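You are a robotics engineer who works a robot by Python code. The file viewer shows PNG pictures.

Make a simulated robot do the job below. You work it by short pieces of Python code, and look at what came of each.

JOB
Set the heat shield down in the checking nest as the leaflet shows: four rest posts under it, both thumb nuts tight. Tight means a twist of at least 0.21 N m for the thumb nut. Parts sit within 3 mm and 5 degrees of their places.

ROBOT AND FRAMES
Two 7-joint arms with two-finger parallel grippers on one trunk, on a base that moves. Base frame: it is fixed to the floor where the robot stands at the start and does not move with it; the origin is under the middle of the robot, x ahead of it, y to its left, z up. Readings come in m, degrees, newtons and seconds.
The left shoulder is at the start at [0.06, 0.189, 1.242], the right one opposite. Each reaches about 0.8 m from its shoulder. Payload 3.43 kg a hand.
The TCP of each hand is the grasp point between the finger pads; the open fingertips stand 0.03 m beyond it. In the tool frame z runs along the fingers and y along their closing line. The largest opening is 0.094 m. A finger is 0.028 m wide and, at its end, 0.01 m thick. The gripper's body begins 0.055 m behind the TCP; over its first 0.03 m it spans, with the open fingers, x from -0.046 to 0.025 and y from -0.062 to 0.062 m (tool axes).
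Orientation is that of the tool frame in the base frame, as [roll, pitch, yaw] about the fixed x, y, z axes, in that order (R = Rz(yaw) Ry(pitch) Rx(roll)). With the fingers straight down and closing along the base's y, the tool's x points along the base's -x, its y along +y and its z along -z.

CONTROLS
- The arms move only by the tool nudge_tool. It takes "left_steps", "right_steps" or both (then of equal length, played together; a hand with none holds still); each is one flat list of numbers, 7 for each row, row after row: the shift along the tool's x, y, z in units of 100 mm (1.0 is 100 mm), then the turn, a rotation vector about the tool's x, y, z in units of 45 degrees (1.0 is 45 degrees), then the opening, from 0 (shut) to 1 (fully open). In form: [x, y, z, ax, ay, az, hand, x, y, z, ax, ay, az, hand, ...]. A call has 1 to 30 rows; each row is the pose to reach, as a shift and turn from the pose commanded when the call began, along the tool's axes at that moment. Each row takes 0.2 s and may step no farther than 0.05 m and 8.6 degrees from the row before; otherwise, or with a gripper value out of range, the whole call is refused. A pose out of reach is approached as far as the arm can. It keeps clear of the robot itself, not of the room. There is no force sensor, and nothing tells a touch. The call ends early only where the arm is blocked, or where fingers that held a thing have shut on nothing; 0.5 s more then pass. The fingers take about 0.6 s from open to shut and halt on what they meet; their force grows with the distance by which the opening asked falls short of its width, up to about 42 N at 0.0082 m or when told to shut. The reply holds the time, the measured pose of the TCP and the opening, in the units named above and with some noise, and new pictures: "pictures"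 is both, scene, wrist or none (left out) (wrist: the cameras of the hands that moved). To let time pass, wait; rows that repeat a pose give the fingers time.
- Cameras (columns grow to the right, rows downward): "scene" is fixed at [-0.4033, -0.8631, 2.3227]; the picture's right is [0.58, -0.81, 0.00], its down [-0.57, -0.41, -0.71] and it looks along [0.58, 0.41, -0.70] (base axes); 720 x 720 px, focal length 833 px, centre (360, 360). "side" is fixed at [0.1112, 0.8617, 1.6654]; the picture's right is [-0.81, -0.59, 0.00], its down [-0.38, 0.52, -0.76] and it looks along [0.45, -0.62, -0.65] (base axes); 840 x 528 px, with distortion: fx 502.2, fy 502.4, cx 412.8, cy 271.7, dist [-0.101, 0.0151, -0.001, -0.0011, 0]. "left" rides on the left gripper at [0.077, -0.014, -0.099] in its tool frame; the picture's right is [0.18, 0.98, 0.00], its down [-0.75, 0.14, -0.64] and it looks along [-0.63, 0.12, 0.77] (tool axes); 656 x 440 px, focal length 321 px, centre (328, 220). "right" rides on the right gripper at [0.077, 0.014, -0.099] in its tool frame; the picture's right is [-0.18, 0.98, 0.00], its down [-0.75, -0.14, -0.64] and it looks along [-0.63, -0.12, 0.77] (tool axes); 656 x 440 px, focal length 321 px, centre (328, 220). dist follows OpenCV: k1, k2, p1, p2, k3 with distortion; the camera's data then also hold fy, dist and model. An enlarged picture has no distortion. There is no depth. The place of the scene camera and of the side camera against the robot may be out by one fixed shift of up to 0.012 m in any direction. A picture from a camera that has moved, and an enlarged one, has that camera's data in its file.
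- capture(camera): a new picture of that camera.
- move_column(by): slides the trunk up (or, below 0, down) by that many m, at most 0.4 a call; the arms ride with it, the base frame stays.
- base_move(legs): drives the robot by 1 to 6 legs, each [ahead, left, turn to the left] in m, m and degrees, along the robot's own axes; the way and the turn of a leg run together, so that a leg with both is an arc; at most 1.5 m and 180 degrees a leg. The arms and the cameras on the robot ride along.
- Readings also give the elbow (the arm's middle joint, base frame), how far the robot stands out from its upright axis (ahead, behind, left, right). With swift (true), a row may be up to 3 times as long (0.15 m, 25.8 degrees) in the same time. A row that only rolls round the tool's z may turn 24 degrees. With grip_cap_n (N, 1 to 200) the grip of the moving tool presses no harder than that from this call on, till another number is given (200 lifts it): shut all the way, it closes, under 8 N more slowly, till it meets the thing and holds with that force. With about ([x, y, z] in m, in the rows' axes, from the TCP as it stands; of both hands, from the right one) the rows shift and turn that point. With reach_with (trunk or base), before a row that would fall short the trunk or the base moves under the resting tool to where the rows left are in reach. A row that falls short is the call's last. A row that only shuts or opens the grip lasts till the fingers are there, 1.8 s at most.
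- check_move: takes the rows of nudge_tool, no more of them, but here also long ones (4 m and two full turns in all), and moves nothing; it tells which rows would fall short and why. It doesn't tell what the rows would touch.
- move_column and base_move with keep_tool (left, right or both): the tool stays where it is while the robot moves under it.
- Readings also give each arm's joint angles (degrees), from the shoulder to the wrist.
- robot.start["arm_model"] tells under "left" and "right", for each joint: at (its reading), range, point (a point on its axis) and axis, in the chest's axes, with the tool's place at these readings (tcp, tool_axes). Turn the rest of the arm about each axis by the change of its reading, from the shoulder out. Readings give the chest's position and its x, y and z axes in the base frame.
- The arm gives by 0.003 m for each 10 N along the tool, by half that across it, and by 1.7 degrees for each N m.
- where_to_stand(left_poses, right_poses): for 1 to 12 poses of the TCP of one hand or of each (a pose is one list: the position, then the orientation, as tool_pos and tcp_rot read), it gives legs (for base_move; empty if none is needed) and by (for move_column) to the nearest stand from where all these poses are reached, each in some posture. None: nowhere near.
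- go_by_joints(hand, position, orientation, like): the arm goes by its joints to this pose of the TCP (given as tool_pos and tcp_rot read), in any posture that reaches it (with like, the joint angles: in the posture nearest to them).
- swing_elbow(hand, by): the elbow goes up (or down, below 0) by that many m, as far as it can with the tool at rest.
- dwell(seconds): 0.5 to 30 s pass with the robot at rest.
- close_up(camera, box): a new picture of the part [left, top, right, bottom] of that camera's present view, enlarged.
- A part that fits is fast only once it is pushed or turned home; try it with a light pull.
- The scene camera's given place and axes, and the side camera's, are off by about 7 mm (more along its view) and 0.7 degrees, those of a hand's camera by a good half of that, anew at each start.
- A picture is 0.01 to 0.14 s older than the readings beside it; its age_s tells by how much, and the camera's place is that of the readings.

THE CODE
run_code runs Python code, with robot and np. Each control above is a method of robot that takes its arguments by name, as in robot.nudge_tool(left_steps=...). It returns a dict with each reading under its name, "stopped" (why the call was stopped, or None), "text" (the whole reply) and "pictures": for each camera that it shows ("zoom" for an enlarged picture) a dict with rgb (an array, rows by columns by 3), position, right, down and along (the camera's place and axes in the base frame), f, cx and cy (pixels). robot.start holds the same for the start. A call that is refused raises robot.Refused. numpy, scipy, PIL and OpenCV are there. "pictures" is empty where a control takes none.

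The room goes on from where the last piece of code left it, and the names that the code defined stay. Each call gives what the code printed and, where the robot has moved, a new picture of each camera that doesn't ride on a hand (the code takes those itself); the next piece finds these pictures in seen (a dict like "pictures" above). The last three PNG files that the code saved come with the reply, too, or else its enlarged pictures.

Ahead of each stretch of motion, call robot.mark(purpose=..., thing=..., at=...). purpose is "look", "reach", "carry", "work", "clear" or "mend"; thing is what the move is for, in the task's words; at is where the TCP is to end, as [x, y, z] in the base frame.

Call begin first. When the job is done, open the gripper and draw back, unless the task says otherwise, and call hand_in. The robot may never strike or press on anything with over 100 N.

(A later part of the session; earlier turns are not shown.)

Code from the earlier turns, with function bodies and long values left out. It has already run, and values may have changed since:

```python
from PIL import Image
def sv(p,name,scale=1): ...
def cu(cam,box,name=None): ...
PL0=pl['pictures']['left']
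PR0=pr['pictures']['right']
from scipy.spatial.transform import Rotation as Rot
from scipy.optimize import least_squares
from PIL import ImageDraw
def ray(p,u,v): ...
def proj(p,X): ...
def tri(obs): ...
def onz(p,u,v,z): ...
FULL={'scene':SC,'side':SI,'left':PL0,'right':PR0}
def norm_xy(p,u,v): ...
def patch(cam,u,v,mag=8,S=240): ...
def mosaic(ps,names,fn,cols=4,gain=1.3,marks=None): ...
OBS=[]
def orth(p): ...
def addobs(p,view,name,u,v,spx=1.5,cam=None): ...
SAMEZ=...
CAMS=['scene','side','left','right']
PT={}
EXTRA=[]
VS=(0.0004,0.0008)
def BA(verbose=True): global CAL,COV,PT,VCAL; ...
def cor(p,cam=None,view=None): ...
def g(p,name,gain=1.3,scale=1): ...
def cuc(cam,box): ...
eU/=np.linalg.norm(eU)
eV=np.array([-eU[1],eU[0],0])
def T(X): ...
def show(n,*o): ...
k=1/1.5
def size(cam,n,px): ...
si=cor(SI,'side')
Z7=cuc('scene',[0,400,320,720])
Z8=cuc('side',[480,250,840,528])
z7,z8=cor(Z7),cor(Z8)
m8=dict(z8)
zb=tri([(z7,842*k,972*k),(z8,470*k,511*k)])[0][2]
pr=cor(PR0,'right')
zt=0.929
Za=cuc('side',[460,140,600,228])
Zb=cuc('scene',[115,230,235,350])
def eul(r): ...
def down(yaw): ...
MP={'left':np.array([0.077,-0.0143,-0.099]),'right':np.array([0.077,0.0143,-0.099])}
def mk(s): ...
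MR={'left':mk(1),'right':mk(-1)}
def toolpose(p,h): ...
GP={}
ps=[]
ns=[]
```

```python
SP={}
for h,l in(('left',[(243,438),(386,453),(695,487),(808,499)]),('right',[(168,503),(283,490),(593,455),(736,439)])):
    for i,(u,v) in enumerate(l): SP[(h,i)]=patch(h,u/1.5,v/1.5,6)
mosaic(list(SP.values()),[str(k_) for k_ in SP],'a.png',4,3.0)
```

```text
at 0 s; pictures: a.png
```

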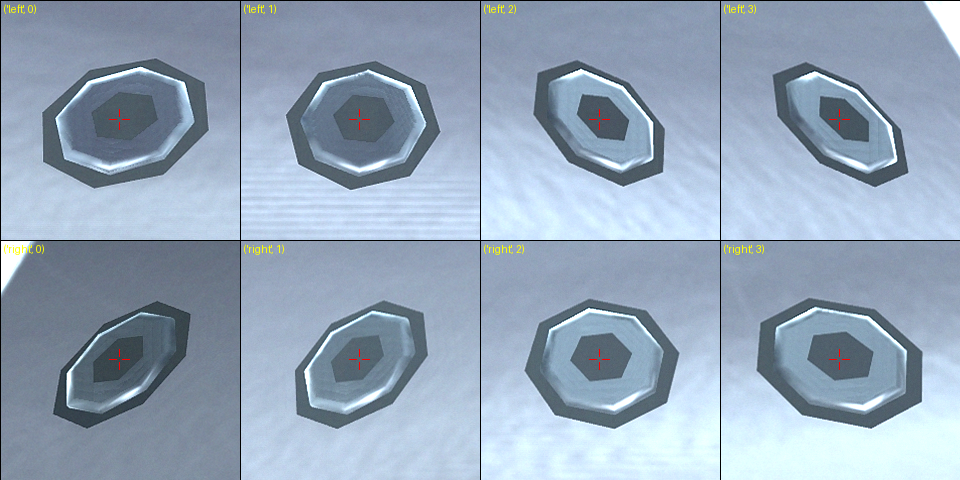

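```python
def fixname(h,sx,sy): return f'g_{h}_{sx}_{sy}'
for key,(u,v) in zip(GP,[(109,139),(355,125),(598,139),(838,122),(1088,117),(126,352),(381,355),(612,345),(831,369),(1073,370),(129,602),(367,603),(595,615),(841,609),(1072,614)]):
    cam,h,sx,sy=key;addobs(GP[key],cam+('fix' if cam==h else '0'),fixname(h,sx,sy),u%240,v%240,spx=3 if cam==h else 2)
for key,(u,v) in zip(SP,[(124.5,116.5),(363,118),(603,117),(844,118.5),(118.5,358.5),(358,358.5),(601,357),(840.5,356)]):
    addobs(SP[key],key[0]+'fix',f'g_{key[0]}_s{key[1]}',u%240,v%240,spx=1.5)
for i,(u,v) in zip((3,2,1,0),[(684,303),(725,267),(823,176),(861,141)]): addobs(Za,'side0',f'g_left_s{i}',u/1.5,v/1.5,1.0)
for i,(u,v) in zip((2,1,0),[(374,580),(519,659),(579,691)]): addobs(Zb,'scene0',f'g_left_s{i}',u/1.5,v/1.5,1.0)
TP0={h:toolpose(FULL[h],h) for h in('left','right')}
for h in TP0:
    t,R=TP0[h]
    for sx in(1,-1):
        for sy in(1,-1): PT[fixname(h,sx,sy)]=t+R@np.array([0.014*sx,0.047*sy,0.03])
    for i,y in enumerate((-.035,-.02,.02,.035)): PT[f'g_{h}_s{i}']=t+R@np.array([0.022,y,-0.065])
def gripcon(C,P):
    r=[];L={n:TP0[n.split('_')[1]][1].T@(X-TP0[n.split('_')[1]][0]) for n,X in P.items() if n.startswith('g_')}
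    A=np.array([L[fixname(h,sx,sy)]*[sx,sy,1] for h in TP0 for sx in(1,-1) for sy in(1,-1)]);m=A.mean(0)
    r+=list(((A-m)/0.0001).ravel())+list((m-[0.0135,0.047,0.03])/[0.0007,0.0005,0.0005])
    for a,b in((0,3),(1,2)):
        A=np.array([L[f'g_{h}_s{i}']*[1,s,1] for h in TP0 for i,s in((a,-1),(b,1))]);r+=list(((A-A.mean(0))/0.00003).ravel())
    r+=list((L['g_left_s0']-L['g_left_s1'])[[0,2]]/0.00003)
    return r
EXTRA[:]=[gripcon]
import inspect
def BA(verbose=True,only=None):
    global PT,CAL,VCAL
    names=sorted({o['name'] for o in OBS});views=sorted({o['view'] for o in OBS if o['view'] not in('scene0','side0','leftfix','rightfix')})
    x0=[np.concatenate([CAL[c] for c in CAMS])]+[VCAL.get(v,np.zeros(6)) for v in views]
    for n in names:
        if n in PT: x0.append(PT[n])
        else:
            o=[o for o in OBS if o['name']==n][0];d=o['R']@np.r_[o['xy'],1];x0.append(o['pos']+d*(0.9-o['pos'][2])/d[2])
    x0=np.concatenate(x0);k=24+6*len(views)
    def un(x): return {c:x[6*i:6*i+6] for i,c in enumerate(CAMS)},{v:x[24+6*i:30+6*i] for i,v in enumerate(views)},{n:x[k+3*i:k+3*i+3] for i,n in enumerate(names)}
    ci=np.array([CAMS.index(o['cam']) for o in OBS]);vi=np.array([views.index(o['view']) if o['view'] in views else len(views) for o in OBS]);pi=np.array([names.index(o['name']) for o in OBS])
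    Rs=np.array([o['R'] for o in OBS]);ps=np.array([o['pos'] for o in OBS]);xy=np.array([o['xy'] for o in OBS]);ss=np.array([o['s'] for o in OBS])[:,None]
    def f(x):
        C,V,P=un(x)
        c=x[:24].reshape(4,6)[ci]+np.vstack([x[24:k].reshape(-1,6),np.zeros(6)])[vi]
        q=np.einsum('nji,nj->ni',Rs,x[k:].reshape(-1,3)[pi]-ps)-c[:,:3];q=Rot.from_rotvec(-c[:,3:]).apply(q)
        r=list(((q[:,:2]/q[:,2:]-xy)/ss).ravel())
        for c in CAMS:
            s=(0.008,0.009) if c in('scene','side') else (0.003,0.005)
            r+=list(C[c][:3]/s[0])+list(C[c][3:]/s[1])
        for v in views: r+=list(V[v][:3]/VS[0])+list(V[v][3:]/VS[1])
        for a,b in SAMEZ:
            if a in P and b in P: r.append((P[a][2]-P[b][2])/0.0002)
        for e in EXTRA: r+=list(e(C,P))
        return np.array(r)
    s=least_squares(f,x0,x_scale=0.001,max_nfev=15);s=least_squares(f,s.x,x_scale=0.001,loss='soft_l1',f_scale=2,max_nfev=15);CAL,VCAL,P=un(s.x);PT.update(P)
    sd=np.sqrt(np.diag(np.linalg.pinv(s.jac.T@s.jac)));sC,_,sP=un(sd)
    for c in CAMS: print(c,np.round(CAL[c][:3]*1000,2),np.round(np.degrees(CAL[c][3:]),2),'sd',np.round(sC[c][:3]*1000,1),np.round(np.degrees(sC[c][3:]),2))
    for n in names:
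        if (only is None and verbose and not n.startswith('g_')) or (only and n in only): print(n,PT[n],np.round(sP[n]*1000,1))
    rr=s.fun[:2*len(OBS)].reshape(-1,2)
    print('rms',np.sqrt((rr**2).mean()),[(o['view'],o['name'],np.round(r,1)) for o,r in zip(OBS,rr) if np.abs(r).max()>2.2])
BA()
for n in PT:
    if n.startswith('g_left'): print(n,TP0['left'][1].T@(PT[n]-TP0['left'][0]))
print(VCAL)
```

```text
scene [  5.92  -0.81 -10.1 ] [-0.24  0.22 -0.37] sd [1.6 1.4 1.2] [0.05 0.06 0.03]
side [ 4.91  0.42 -6.08] [ 0.42 -0.41  0.18] sd [0.7 0.7 1.4] [0.04 0.05 0.04]
left [-3.61  0.15 -2.99] [-0.18  0.33 -0.12] sd [0.1 0.4 0.6] [0.07 0.06 0.04]
right [ 3.62 -0.2  -2.61] [-0.32  0.18  0.22] sd [0.1 0.4 0.6] [0.09 0.07 0.05]
B1 [ 0.4623 -0.1431  0.9302] [0.4 0.4 0.7]
B2 [ 0.9932 -0.1962  0.9302] [0.9 0.7 0.7]
FLtip [0.8307 0.6406 0.964 ] [1.1 1.  0.8]
FRtip [ 0.72   -0.0178  0.964 ] [0.6 0.6 0.8]
N1 [ 0.5925 -0.184   0.8696] [0.5 0.5 0.8]
N2 [ 0.7648 -0.1487  0.8696] [0.7 0.6 0.8]
NLtip [0.5769 0.6703 0.9815] [0.6 0.9 0.8]
NRtip [0.4885 0.0082 0.9815] [0.5 0.5 0.8]
O1 [ 0.6612 -0.1561  0.9003] [1.1 1.1 1.4]
O2 [ 1.0142 -0.1271  0.9003] [1.7 1.  1.4]
bFL [ 1.095  -0.3453  0.909 ] [1.1 0.8 0.8]
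bFR [ 1.0652 -0.6003  0.909 ] [1.1 0.9 0.8]
bNL [ 0.4335 -0.2569  0.909 ] [0.4 0.4 0.7]
bNR [ 0.4074 -0.4889  0.9091] [0.4 0.4 0.7]
no1 [ 0.8112 -0.4882  0.9551] [0.8 0.7 0.9]
nt1 [0.7194 0.3861 0.8651] [0.7 0.7 0.9]
nt2 [0.8184 0.3747 0.865 ] [0.8 0.8 0.9]
nt3 [0.7082 0.2866 0.8651] [0.7 0.6 0.9]
nt4 [0.807  0.2755 0.865 ] [0.9 0.7 0.9]
sFL [0.8499 0.5521 0.8673] [1.1 1.  0.8]
sFR [0.7943 0.0561 0.8673] [0.8 0.6 0.8]
sNL [0.5265 0.5888 0.8673] [0.6 0.8 0.8]
sNR [0.4704 0.0928 0.8673] [0.5 0.5 0.8]
tab1 [ 0.6769 -0.219   0.899 ] [1.3 1.4 1.5]
tab2 [ 0.6443 -0.2161  0.8978] [1.2 1.4 1.6]
rms 0.43552617301809154 [('scene0', 'g_right_-1_1', array([ 1.2, -3.1]))]
g_left_1_1 [0.0137 0.0476 0.0301]
g_left_1_-1 [ 0.0137 -0.0477  0.0301]
g_left_-1_1 [-0.0137  0.0476  0.0301]
g_left_-1_-1 [-0.0137 -0.0476  0.0302]
g_left_s0 [ 0.024  -0.0394 -0.0637]
g_left_s1 [ 0.024  -0.0216 -0.0637]
g_left_s2 [ 0.024   0.0216 -0.0637]
g_left_s3 [ 0.024   0.0394 -0.0637]
{'left0': array([-0.0003,  0.0003, -0.0003, -0.0001, -0.0002, -0.0008]), 'right0': array([ 0.0002,  0.0003,  0.0001, -0.0006,  0.0003, -0.0001])}
at 0 s; pictures: none, as the robot has not moved
```

```python
from scipy.spatial.transform import Slerp
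CMD={h:[TP0[h][0].copy(),down(0),1.0] for h in TP0}
def dense(start,wps,blend=0.04):
    P=[start]+[[np.array(w[0],float),w[1],w[2]] for w in wps];n=len(P)-1
    ts=np.linspace(0,n,n*100+1);pos=np.array([p[0] for p in P])
    X=np.array([np.interp(ts,np.arange(n+1),pos[:,j]) for j in range(3)]).T
    for i in range(1,n):
        la,lb=np.linalg.norm(pos[i]-pos[i-1]),np.linalg.norm(pos[i+1]-pos[i])
        if min(la,lb)<1e-4: continue
        fa,fb=min(.5,blend/la),min(.5,blend/lb);m=(ts>=i-fa)&(ts<=i+fb)
        t=np.where(ts[m]<i,.5*(ts[m]-i+fa)/fa,.5+.5*(ts[m]-i)/fb)[:,None]
        X[m]=(1-t)**2*(pos[i]+(pos[i-1]-pos[i])*fa)+2*t*(1-t)*pos[i]+t*t*(pos[i]+(pos[i+1]-pos[i])*fb)
    Rs=Slerp(np.arange(n+1),Rot.from_matrix([p[1] for p in P]))(ts)
    return X,Rs,np.interp(ts,np.arange(n+1),[p[2] for p in P])
def ease(N):
    v=np.minimum(1,np.minimum(np.arange(N)+.7,N-np.arange(N)-.3)/2.6);return v
def plan(step=0.042,ang=7.8,blend=0.04,**hw):
    D={};N=1
    for h,w in hw.items():
        X,Rs,O=dense(CMD[h],w,blend)
        c=np.maximum(np.linalg.norm(np.diff(X,axis=0),axis=1)/step,np.degrees((Rs[:-1].inv()*Rs[1:]).magnitude())/ang)+1e-7
        c=np.r_[0,np.cumsum(c)];D[h]=(X,Rs,O,c)
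        while ease(N).sum()/ease(N).max()<c[-1] or ease(N).sum()<c[-1]*0.9: N+=1
    s=np.cumsum(ease(N));s/=s[-1];out={}
    for h,(X,Rs,O,c) in D.items():
        ii=np.interp(s*c[-1],c,np.arange(len(c)));sl=Slerp(np.arange(len(c)),Rs)(np.clip(ii,0,len(c)-1)).as_matrix()
        out[h]=[[np.array([np.interp(i,np.arange(len(c)),X[:,j]) for j in range(3)]),R,float(np.interp(i,np.arange(len(c)),O))] for i,R in zip(ii,sl)]
    return out
def rows(h,poses):
    p0,R0,_=CMD[h];o=[]
    for p,R,w in poses: o+=list(R0.T@(p-p0)*10)+list(np.degrees(Rot.from_matrix(R0.T@R).as_rotvec())/45)+[min(1,max(0,w))]
    return [float(x) for x in o]
def chk(pl):
    N=len(next(iter(pl.values())));idx=sorted(set(np.linspace(0,N-1,min(N,30)).round().astype(int)))
    t=robot.check_move(**{h+'_steps':rows(h,[p[i] for i in idx]) for h,p in pl.items()})['text'];print(N,'rows:',t);return t.startswith('every')
LOG=[]
def snap(h):
    p=dict(robot.capture(camera=h)['pictures'][h]);p['cam']=h;FULL[h]=p;return p
def report(r,hs):
    global LAST
    LAST=r
    for h in hs:
        t,R=toolpose(snap(h),h);LOG.append((h,CMD[h][0].copy(),t,np.array(r[h+'_tool_pos'])))
        print(h,'cmd',CMD[h][0],'cam-cmd',np.round((t-CMD[h][0])*1000,1),'read-cmd',np.round((r[h+'_tool_pos']-CMD[h][0])*1000,1),'drot',np.round(np.degrees(Rot.from_matrix(R@CMD[h][1].T).as_rotvec()),2),'w',r[h+'_width'],'q',r[h+'_joint angles'])
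    print('t',r['clock'],'base',r['robot x, y, heading'],'chest',r['chest position'],'stopped',r['stopped'])
def run(pl,**kw):
    N=len(next(iter(pl.values())));nc=(N+29)//30;ed=np.linspace(0,N,nc+1).round().astype(int)
    for a,b in zip(ed[:-1],ed[1:]):
        r=robot.nudge_tool(**{h+'_steps':rows(h,p[a:b]) for h,p in pl.items()},**kw)
        for h,p in pl.items(): CMD[h]=[p[b-1][0].copy(),p[b-1][1].copy(),p[b-1][2]]
        if r['stopped'] or 'short' in r['text']:
            print(r['text']);report(r,pl);raise RuntimeError('stopped')
    report(r,pl);return r
def W(m): return m/0.094
def look(cam,pts,mag=8,S=240):
    p=cor(snap(cam));return [patch(cam,*proj(p,X),mag=mag,S=S) for X in pts]
B1=PT['B1'].copy()
pl=plan(right=[(B1+[0,0,0.10],down(0),W(.06)),(B1+[0,0,0.05],down(0),W(.06))]);chk(pl)
chk(plan(right=[(B1,down(0),W(.06)),(B1+[0,0,0.16],down(0),W(.06)),(PT['NRtip']+[0,0,0.13],down(0),W(.06)),(PT['NRtip']+[0,0,-0.03],down(0),W(.06))]))
```

```text
13 rows: every row is in reach
23 rows: every row is in reach
at 0 s; pictures: scene, side
```

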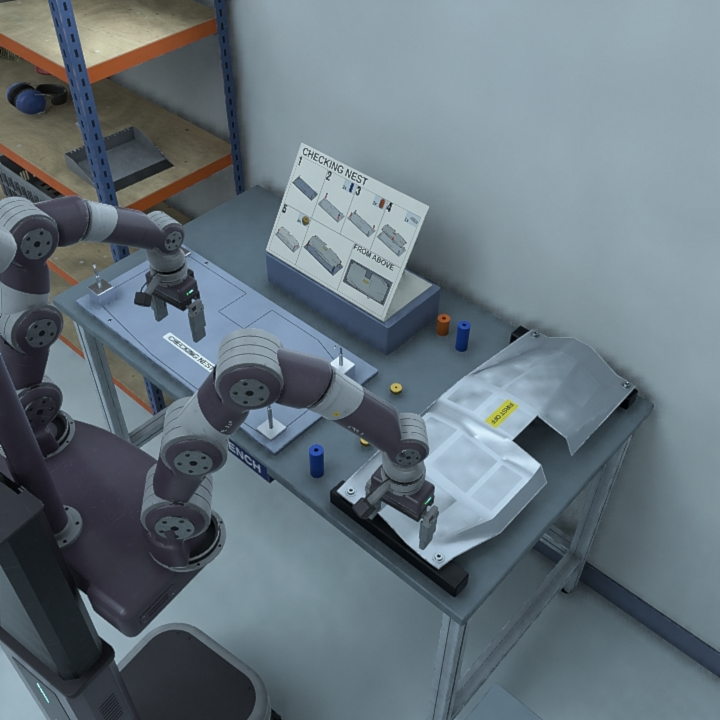

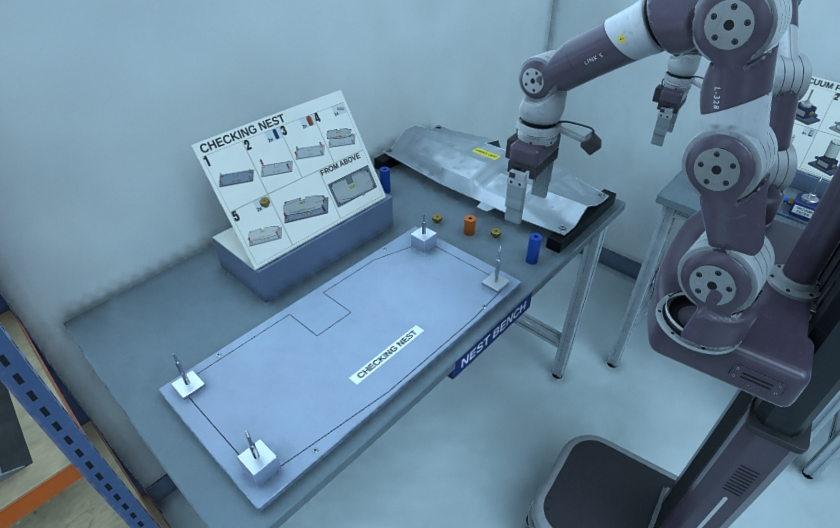

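```python
robot.mark(purpose='reach',thing='blue rest post',at=[float(x) for x in B1])
r=run(plan(right=[(B1+[0,0,0.10],down(15),W(.06)),(B1+[0,0,0.05],down(15),W(.06))]))
print(r['text'])
sv(FULL['right'],'a.png',1.5)
def lookn(cam,names,mag=8,S=240):
    p=cor(snap(cam));H,Wd=p['rgb'].shape[:2];o={}
    for n in names:
        u,v=proj(p,PT[n])
        if 5<u<Wd-5 and 5<v<H-5 and (PT[n]-p['position'])@p['along']>0: o[n]=patch(cam,u,v,mag=mag,S=S)
    return o
L=lookn('right',['B1','NRtip','N1','bNL','sNR'],mag=4)
mosaic(list(L.values()),list(L),'b.png',5)
```

```text
right cmd [ 0.4623 -0.1431  0.9802] cam-cmd [-0.2  1.   0.4] read-cmd [-2.2  0.9 -0.7] drot [ 0.    0.11 -0.25] w 0.0597 q [-6.7, 42.3, 14.5, 98.7, -0.3, 24.5, -7.9]
t 3.7 base [-0.0, 0.0009, 0.1] chest [0.0019, -0.0001, 1.2416] stopped None
clock: 3.7
left_tool_pos: [0.3908, 0.1374, 1.217]
left_tcp_rot: [-180.0, -0.1, -179.9]
left_width: 0.0941
left_joint angles: [-9.0, 18.5, -16.5, 122.9, -0.1, 55.1, 9.0]
left_elbow: [0.148, 0.174, 1.5514]
right_tool_pos: [0.4601, -0.1422, 0.9795]
right_tcp_rot: [-179.9, -0.1, -165.3]
right_width: 0.0597
right_joint angles: [-6.7, 42.3, 14.5, 98.7, -0.3, 24.5, -7.9]
right_elbow: [0.3167, -0.1592, 1.4194]
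right joints allow a turn about the tool's z of: [180.0, -160.0]
trunk travel left (down, up): [-0.814, 0.176]
robot x, y, heading: [-0.0, 0.0009, 0.1]
stands out: [0.51, 0.23, 0.264, 0.261]
chest position: [0.0019, -0.0001, 1.2416]
chest axes: [[1.0, 0.0, -0.0017], [0.0, 1.0, 0.0], [0.0017, 0.0, 1.0]]
at 4 s; pictures: scene, side, a.png, b.png
```

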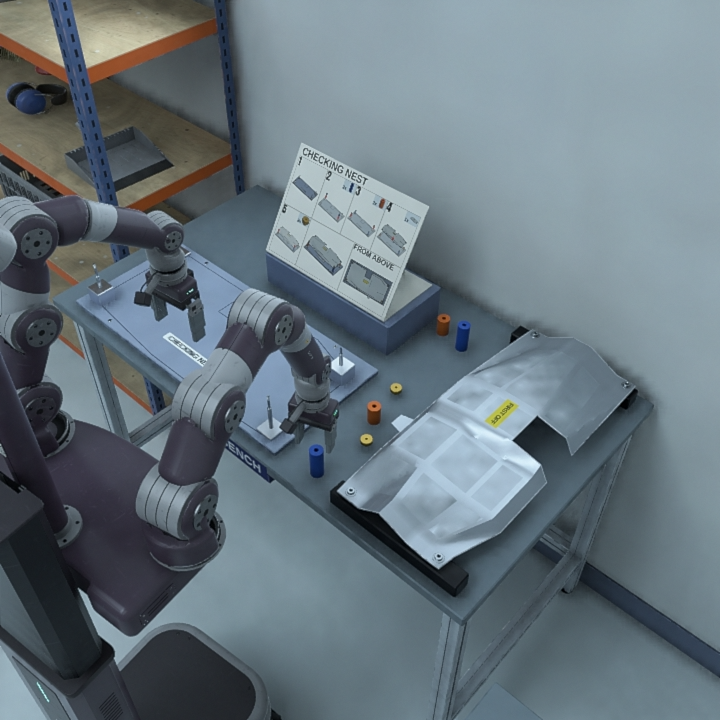

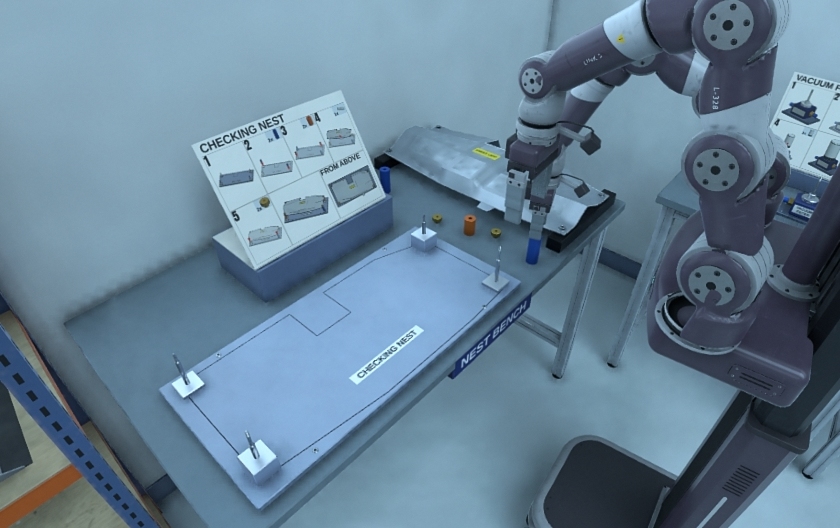

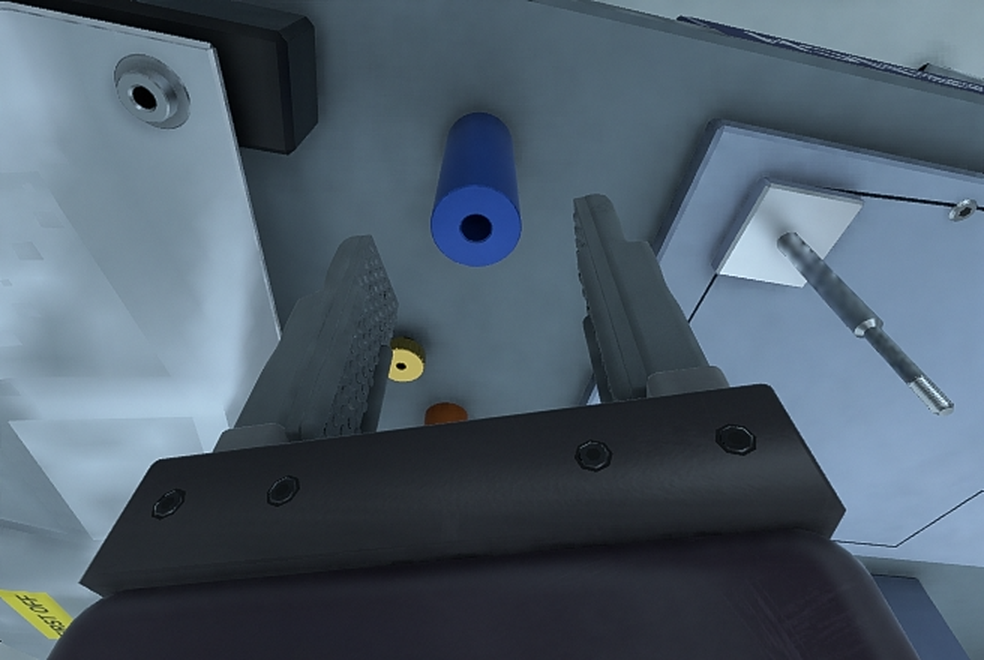

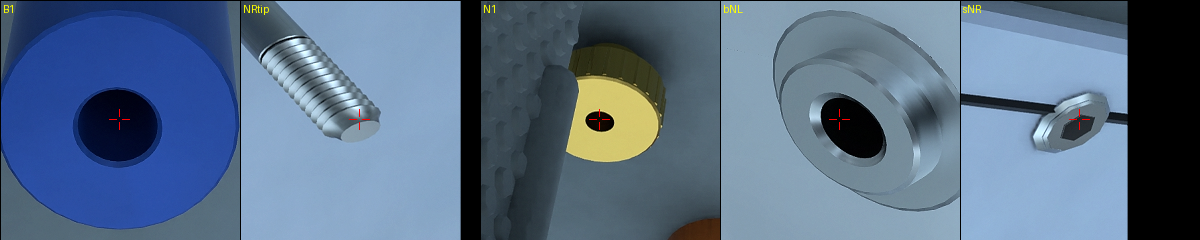

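```python
def addall(L,view,c,S=240,spx=1.2):
    for n,(u,v) in c.items(): addobs(L[n],view,n,u%S,v%S,spx)
addall(L,'right1',{'B1':(117.5,127.5),'NRtip':(361,131.5),'N1':(599.5,121.5),'bNL':(848,129),'sNR':(1078,127.5)})
L=lookn('scene',['NRtip','O1','N1','tab1','tab2','B1','bNL','bFL','FRtip','sNR'],mag=10)
mosaic(list(L.values()),list(L),'b.png',5)
```

```text
at 4 s; pictures: b.png
```

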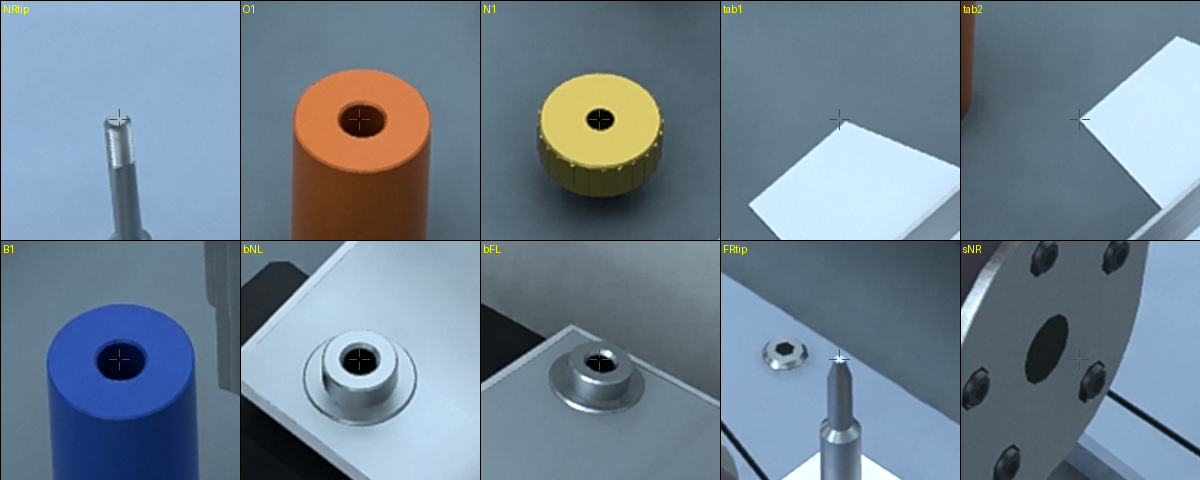

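```python
addall(L,'scene0',{'NRtip':(118,121),'O1':(362,119.5),'N1':(600,119),'tab1':(845,121),'tab2':(1080,120)},spx=1.8)
BA(only=['B1','NRtip','O1','N1','bNL']);print(VCAL)
B1=PT['B1'].copy()
def err(h): 
    return toolpose(FULL[h],h)[0]-CMD[h][0]
e=err('right')+orth(FULL['right'])@VCAL['right1'][:3];print('err',e)
tg=B1-e
pl=plan(step=0.025,right=[(tg,down(15),W(.05))]);pl['right'].append([tg,down(15),0.0])
r=run(pl,grip_cap_n=30)
sv(FULL['right'],'a.png',1.5)
def ringplot(p,rings,name,scale=1,gain=1.2):
    q=cor(p);im=Image.fromarray(np.clip(p['rgb']*float(gain),0,255).astype(np.uint8));im=im.resize((int(im.width*scale),int(im.height*scale)),Image.LANCZOS);d=ImageDraw.Draw(im)
    for c,rad,*R in rings:
        R=R[0] if R else np.eye(3)
        for a in np.linspace(0,2*np.pi,36,endpoint=False):
            u,v=proj(q,c+R@[rad*np.cos(a),rad*np.sin(a),0])*scale;d.ellipse([u-1.2,v-1.2,u+.2,v+.2],fill=(255,40,40))
    im.save(name)
t,R=toolpose(FULL['right'],'right')
ph=patch('right',*proj(cor(FULL['right']),t+R@[0,0,0.025]),mag=4,S=800)
ringplot(ph,[(t,0.016,R),(t,0.006,R),(t+R@[0,0,.076],0.016,R)],'b.png')
```

```text
scene [  5.9   -0.53 -10.66] [-0.23  0.23 -0.36] sd [1.4 1.3 1.1] [0.04 0.05 0.03]
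side [ 5.28 -0.   -6.07] [ 0.41 -0.43  0.2 ] sd [0.7 0.6 1.2] [0.03 0.04 0.04]
left [-3.62  0.16 -3.25] [-0.19  0.33 -0.11] sd [0.1 0.4 0.6] [0.07 0.05 0.04]
right [ 3.64 -0.19 -2.87] [-0.32  0.16  0.19] sd [0.1 0.4 0.6] [0.08 0.06 0.04]
B1 [ 0.4624 -0.1432  0.9302] [0.3 0.3 0.7]
N1 [ 0.5925 -0.1841  0.8695] [0.4 0.4 0.7]
NRtip [0.4884 0.0084 0.9821] [0.3 0.3 0.7]
O1 [ 0.6616 -0.1564  0.9001] [0.5 0.4 0.8]
bNL [ 0.4338 -0.2567  0.9086] [0.3 0.3 0.7]
rms 0.4744034665727394 [('scene0', 'g_right_-1_1', array([ 0.9, -3.5]))]
{'left0': array([-0.0003,  0.0004, -0.0003, -0.0001, -0.0002, -0.0007]), 'right0': array([ 0.0003,  0.0003,  0.0003, -0.0007,  0.0002,  0.0002]), 'right1': array([ 0.0002, -0.0008, -0.0002,  0.0002, -0.0001, -0.0008])}
err [-0.001   0.0011  0.0001]
right cmd [ 0.4634 -0.1443  0.9301] cam-cmd [-1.7  1.2  0.9] read-cmd [-0.3  0.  -0.3] drot [-0.    0.28 -0.38] w 0.031 q [-6.3, 49.3, 16.4, 94.3, 0.4, 20.1, -8.8]
t 6.3 base [-0.0, 0.0009, 0.1] chest [0.002, 0.0, 1.2416] stopped None
at 6 s; pictures: scene, side, a.png, b.png
```

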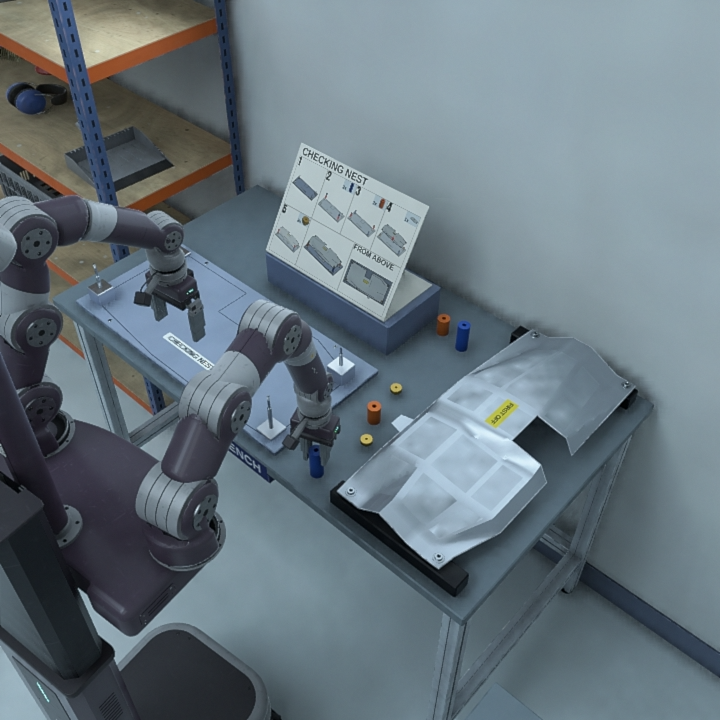

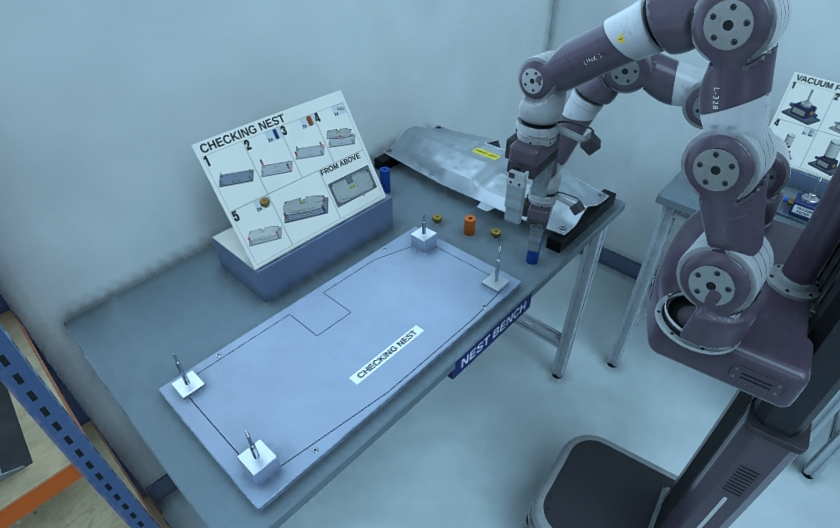

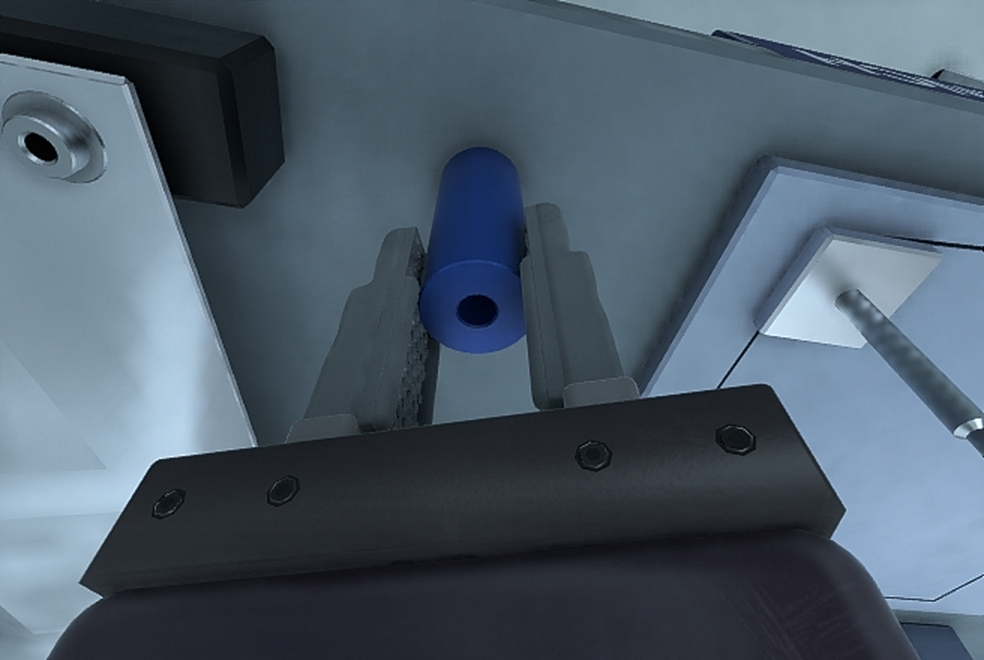

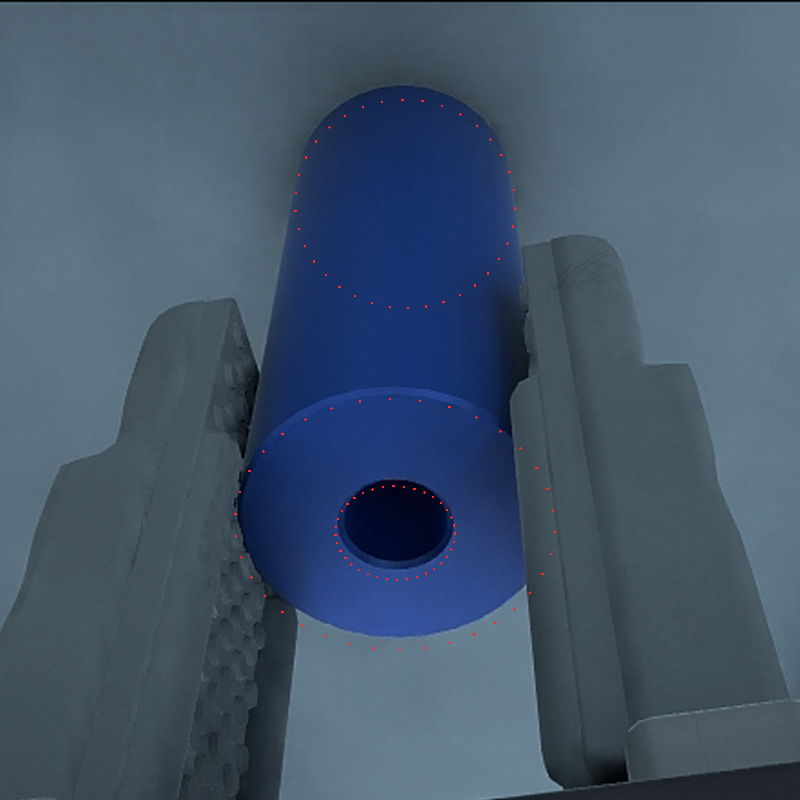

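```python
from scipy.ndimage import map_coordinates,gaussian_filter
def edgefit(p,model,x0,sig,rng=(18,8,4),name=None,gain=1.2,q=None):
    # model(x)-> (pts3d, outward pts3d)
    q=q or cor(p);img=gaussian_filter(np.log(p['rgb'].astype(float)+15),(1.2,1.2,0));x=np.array(x0,float);x0=x.copy()
    for Rg in rng:
        A,Tn=model(x);a=proj(q,A);tn=proj(q,A+Tn*1e-4)-a;tn/=np.linalg.norm(tn,axis=1)[:,None];n=np.c_[tn[:,1],-tn[:,0]]
        ss=np.arange(-Rg,Rg+.01,.25);pp=a[:,None]+ss[None,:,None]*n[:,None]
        v=np.stack([map_coordinates(img[...,c],[pp[...,1]-.5,pp[...,0]-.5],order=1,mode='nearest') for c in range(3)],-1)
        gr=np.linalg.norm(v[:,8:]-v[:,:-8],axis=2);j=gr.argmax(1);e=a+ss[4:-4][j][:,None]*n;w=np.minimum(1,gr.max(1)/np.median(gr.max(1)))
        s=least_squares(lambda y:np.r_[w*((proj(q,model(y)[0])-e)*n).sum(1),(y-x0)/sig],x,x_scale=1e-3,loss='soft_l1',f_scale=1.0);x=s.x
    res=np.median(np.abs(s.fun[:len(e)]))
    if name:
        im=Image.fromarray(np.clip(p['rgb']*float(gain),0,255).astype(np.uint8));d=ImageDraw.Draw(im)
        for u,v in proj(q,model(x)[0]): d.ellipse([u-1.2,v-1.2,u+.2,v+.2],fill=(255,40,40))
        im.save(name)
    return x,res
def arc(c,r,ang,R=np.eye(3)):
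    a=np.radians(ang);return c+(R@np.array([r*np.cos(a),r*np.sin(a),0*a])).T,(R@np.array([-np.sin(a),np.cos(a),0*a])).T
def postfit(h,Ln,name='b.png',z0=0):
    snap(h);t,R=toolpose(FULL[h],h)
    ph=patch(h,*proj(cor(FULL[h]),t+R@[0,0,0.02]),mag=4,S=720)
    a0=np.degrees(np.arctan2(MP[h][1],MP[h][0]))
    def model(x):
        Rp=R@Rot.from_rotvec([x[3],x[4],0]).as_matrix();c=t+R@x[:3];ax=Rp[:,2];r=x[5]
        parts=[arc(c+ax*0.0003,r-.0003,a0+np.arange(125,236,6),Rp),arc(c+ax*(Ln-0.0006),r,a0+np.arange(-65,66,5),Rp),arc(c+ax*0.0005,x[6],np.arange(0,360,12),Rp)]
        ph_=np.degrees(np.arccos(r/0.078))
        for s in(1,-1):
            b=arc(c,r,np.array([a0+s*ph_]),Rp)[0][0];zz=np.linspace(0.036,Ln-0.003,8);parts.append((b+zz[:,None]*ax,np.tile(ax,(8,1))))
        return np.vstack([a for a,b in parts]),np.vstack([b for a,b in parts])
    x,res=edgefit(ph,model,[0,0,z0,0,0,0.016,0.0054],np.array([.003,.001,.002,.005,.02,.0001,.0003]),rng=(22,8,4),name=name)
    bot=x[:3]+Rot.from_rotvec([x[3],x[4],0]).apply([0,0,Ln])
    print('top',np.round(x[:3]*1000,2),'tilt',np.round(np.degrees(x[3:5]),2),'r',x[5:]*1000,'bot',np.round(bot*1000,2),'res',round(res,2));return x[:3],bot
top,bot=postfit('right',0.076)
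L=lookn('right',['bNL'],mag=3);L.update({k_+'s':v for k_,v in lookn('side',['NRtip'],mag=8).items()})
mosaic(list(L.values()),list(L),'a.png',5)
ps=look('scene',[PT['B2']-[0,0,.038],PT['O1']-[0,0,0.023]],mag=12,S=480)
ringplot(ps[0],[(PT['B2'],.016),(PT['B2']-[0,0,.076],.016)],'c1.png');ringplot(ps[1],[(PT['O1'],.016),(PT['O1']-[0,0,.046],.016)],'c2.png')
def hcat(fs,out):
    ims=[Image.open(f) for f in fs];im=Image.new('RGB',(sum(i.width for i in ims),max(i.height for i in ims)));x=0
    for i in ims: im.paste(i,(x,0));x+=i.width
    import os
    for f in fs: os.remove(f)
    im.save(out)
hcat(['c1.png','c2.png'],'c.png')
```

```text
top [ 3.25  0.75 -2.61] tilt [0.13 0.18] r [15.5321  5.0731] bot [ 3.49  0.58 73.39] res 0.3
at 6 s; pictures: b.png, a.png, c.png
```

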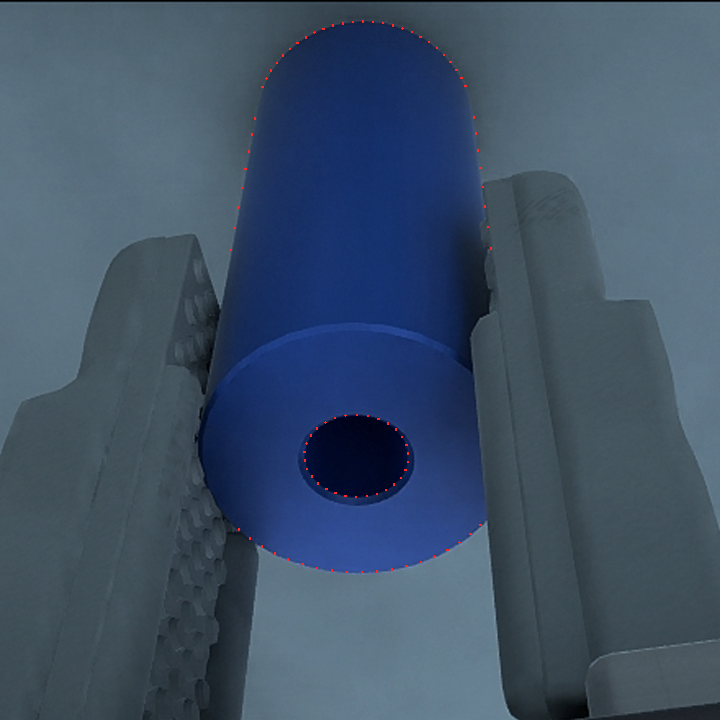

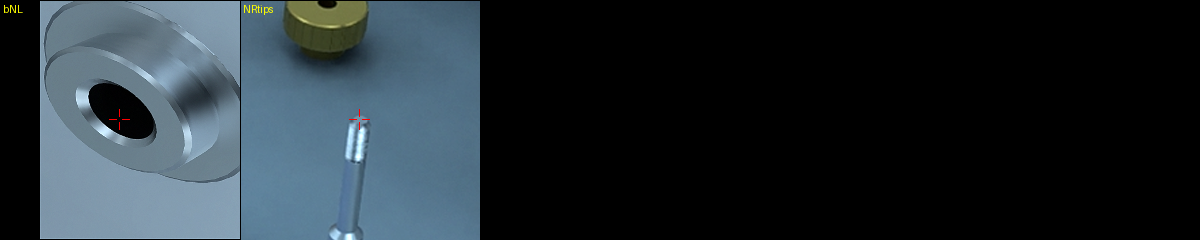

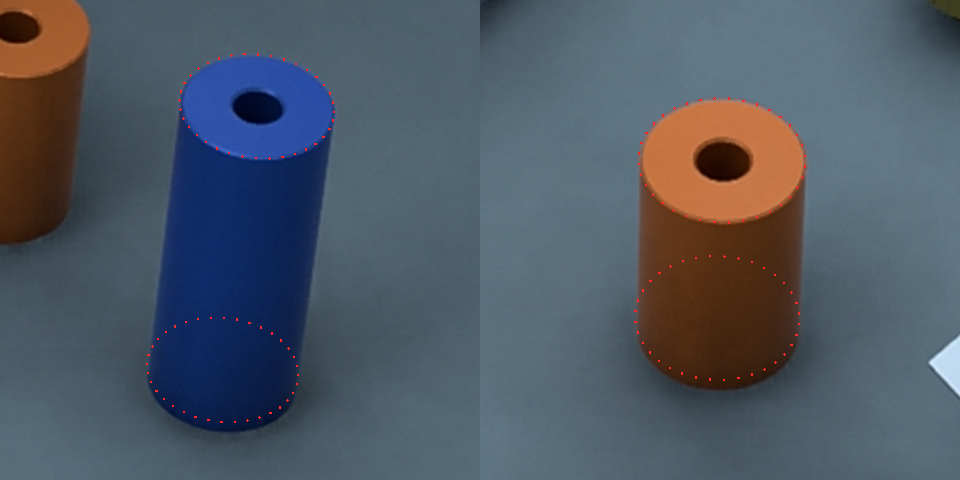

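```python
top,bot=postfit('right',0.080)
Zc=cor(cuc('side',[400,190,560,300]));pr=cor(FULL['right'])
show('pad corner',(Zc,557,434),(pr,830/1.5,232/1.5));show('pad corner',(Zc,427,439),(pr,862/1.5,346/1.5))
def sq(p,c,z,hw=0.0245):
    return [tuple(proj(cor(p),np.r_[c[:2],z]+hw*(a*eU+b*eV))) for a in(1,-1) for b in(1,-1)]
ps=[];mk_=[]
for cam in('scene','side'):
    for n,z in(('NRtip',.875),('FRtip',.905),('NLtip',.905)):
        p=look(cam,[np.r_[PT[n][:2],z+0.03]],mag=7 if n!='NLtip' or cam=='scene' else 5,S=400)[0];ps.append(p);mk_.append(sq(p,PT[n],z)+[tuple(proj(cor(p),np.r_[PT[n][:2],zz])) for zz in(z,.935,PT[n][2])])
mosaic(ps,list('abcdef'),'a.png',3,1.0,mk_)
```

```text
top [0.92 0.2  0.49] tilt [ 0.24 -0.2 ] r [15.961  5.214] bot [ 0.64 -0.14 80.49] res 0.22
pad corner [ 0.4608 -0.0133  0.8733] [-0.0018  0.2449  0.8733] [1.3, 1.3]
pad corner [0.5132 0.0295 0.8741] [0.0452 0.2935 0.8741] [0.6, 0.6]
at 6 s; pictures: b.png, a.png
```

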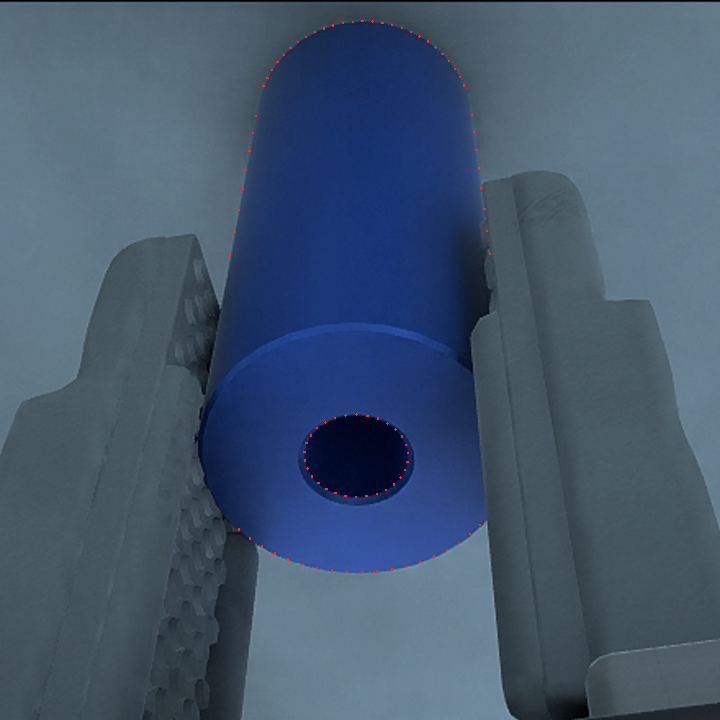

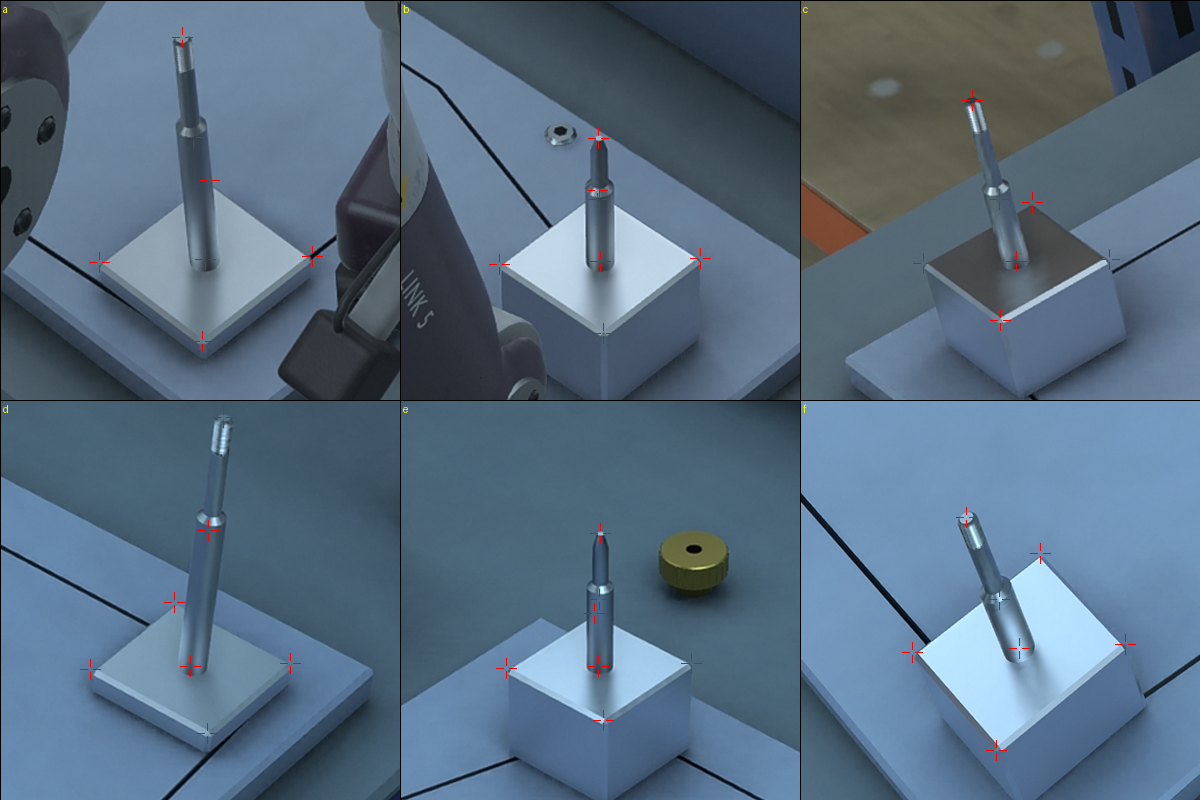

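```python
NR=PT['NRtip'].copy();R15=down(15)
robot.mark(purpose='carry',thing='blue rest post',at=[float(NR[0]),float(NR[1]),0.954])
tg=NR+[0,0,0.007]-R15@bot-np.array([-0.0012,0.0011,0.0004])
p0=CMD['right'][0]
r=run(plan(right=[(p0+[0.003,0.02,0.09],R15,0),(tg+[-0.012,-0.065,0.022],R15,0),(tg+[0,0,0.018],R15,0),(tg,R15,0)]))
def studcheck(h,n,Ln,zp):
    top,bot=postfit(h,Ln,'b.png');t,R=toolpose(FULL[h],h);b=t+R@bot;print('bottom-tip mm',np.round((b-PT[n])*1000,1))
    fs=[]
    for cam in('scene','side'):
        q=cor(snap(cam));u,v=proj(q,PT[n]);H,Wd=q['rgb'].shape[:2]
        if not(0<u<Wd and 0<v<H): continue
        p=look(cam,[PT[n]-[0,0,0.005]],mag=10,S=400)[0];ringplot(p,[(b,.016),(PT[n]-[0,0,.012],.003),(np.r_[PT[n][:2],.94],.0048)],cam+'_.png');fs.append(cam+'_.png')
    p=look(h,[np.r_[PT[n][:2],zp]],mag=4,S=400)[0];mosaic([p],[n],'h_.png',1,1.0,[sq(p,PT[n],zp,0.0232)]);hcat(fs+['h_.png'],'a.png');return bot,p
bot,pp=studcheck('right','NRtip',.08,.873)
```

```text
clock: 8.4
left_tool_pos: [0.3905, 0.1377, 1.2171]
left_tcp_rot: [-180.0, -0.1, -179.9]
left_width: 0.0941
left_joint angles: [-9.0, 18.5, -16.5, 122.9, -0.1, 55.1, 9.0]
left_elbow: [0.148, 0.174, 1.5514]
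right_tool_pos: [0.4801, -0.0421, 1.0848]
right_tcp_rot: [-179.9, -0.1, -164.9]
right_width: 0.0
right_joint angles: [-19.3, 36.5, 7.2, 92.0, -0.2, 44.4, 4.4]
right_elbow: [0.2768, -0.1148, 1.4611]
right joints allow a turn about the tool's z of: [160.0, -170.0]
trunk travel left (down, up): [-0.814, 0.176]
robot x, y, heading: [-0.0, 0.0009, 0.1]
stands out: [0.531, 0.23, 0.264, 0.272]
chest position: [0.0016, 0.0002, 1.2416]
chest axes: [[1.0, 0.0, -0.0015], [0.0, 1.0, -0.0003], [0.0015, 0.0003, 1.0]]
stopped in row 7 (right hand): the held thing left the tool; the commanded pose is now the measured one
right cmd [0.4902 0.0076 1.0692] cam-cmd [-11.3 -49.2  17.8] read-cmd [-10.1 -49.7  15.6] drot [-0.09 -0.03  0.07] w 0.0 q [-19.3, 36.5, 7.2, 92.0, -0.2, 44.4, 4.4]
t 8.4 base [-0.0, 0.0009, 0.1] chest [0.0016, 0.0002, 1.2416] stopped stopped in row 7 (right hand): the held thing left the tool; the commanded pose is now the measured one
Traceback (most recent call last):
  File "code25", line 6, in <module>
    r=run(plan(right=[(p0+[0.003,0.02,0.09],R15,0),(tg+[-0.012,-0.065,0.022],R15,0),(tg+[0,0,0.018],R15,0),(tg,R15,0)]))
  File "code19", line 53, in run
    print(r['text']);report(r,pl);raise RuntimeError('stopped')
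                                  ^^^^^^^^^^^^^^^^^^^^^^^^^^^^^
RuntimeError: stopped
at 9 s; pictures: scene, side
```

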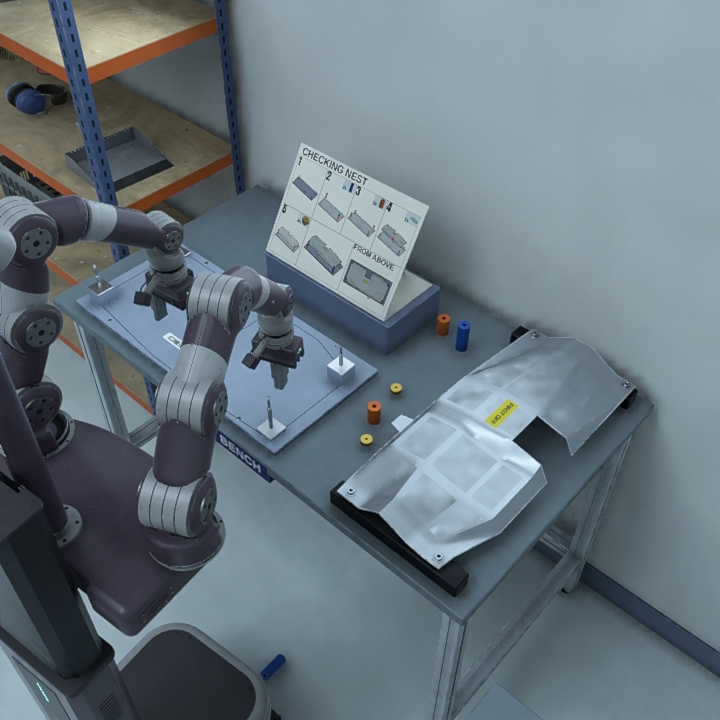

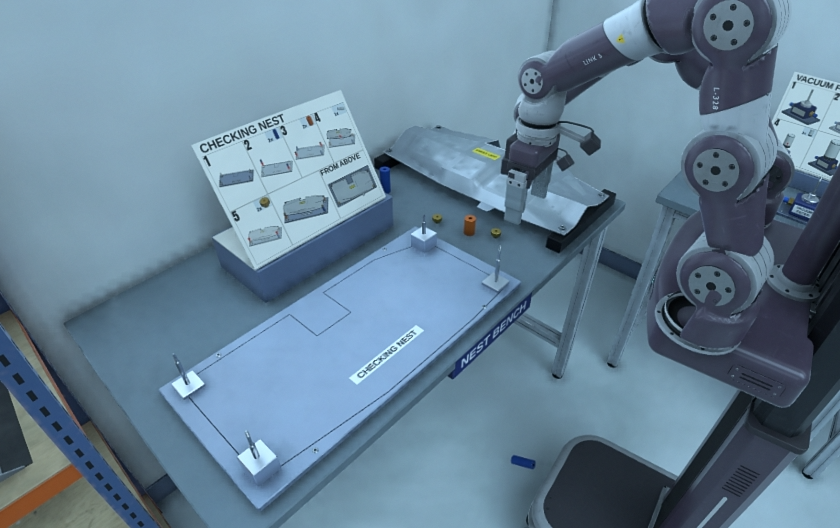

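```python
def resync(h,w=None):
    t,R=toolpose(snap(h),h);CMD[h]=[t,R,CMD[h][2] if w is None else w];return t,R
print(resync('right',0.0))
sc=cor(snap('scene'));si=cor(snap('side'))
X=show('post',(sc,274,666),(si,523,462))
ps=[look(c,[X],mag=m,S=500)[0] for c,m in(('scene',12),('side',14),('left',14),('right',14))]
mosaic(ps,['scene','side','left','right'],'a.png',2,1.8)
sv(FULL['right'],'b.png',1.5);sv(FULL['left'],'c.png',1.5)
```

```text
(array([ 0.4789, -0.0418,  1.0869]), array([[-0.9656, -0.2599,  0.0004],
       [-0.2599,  0.9656, -0.0013],
       [-0.    , -0.0013, -1.    ]]))
post [ 0.3238 -0.074   0.062 ] [-0.1307  0.1685  0.062 ] [6.8, 6.8]
at 10 s; pictures: a.png, b.png, c.png
```

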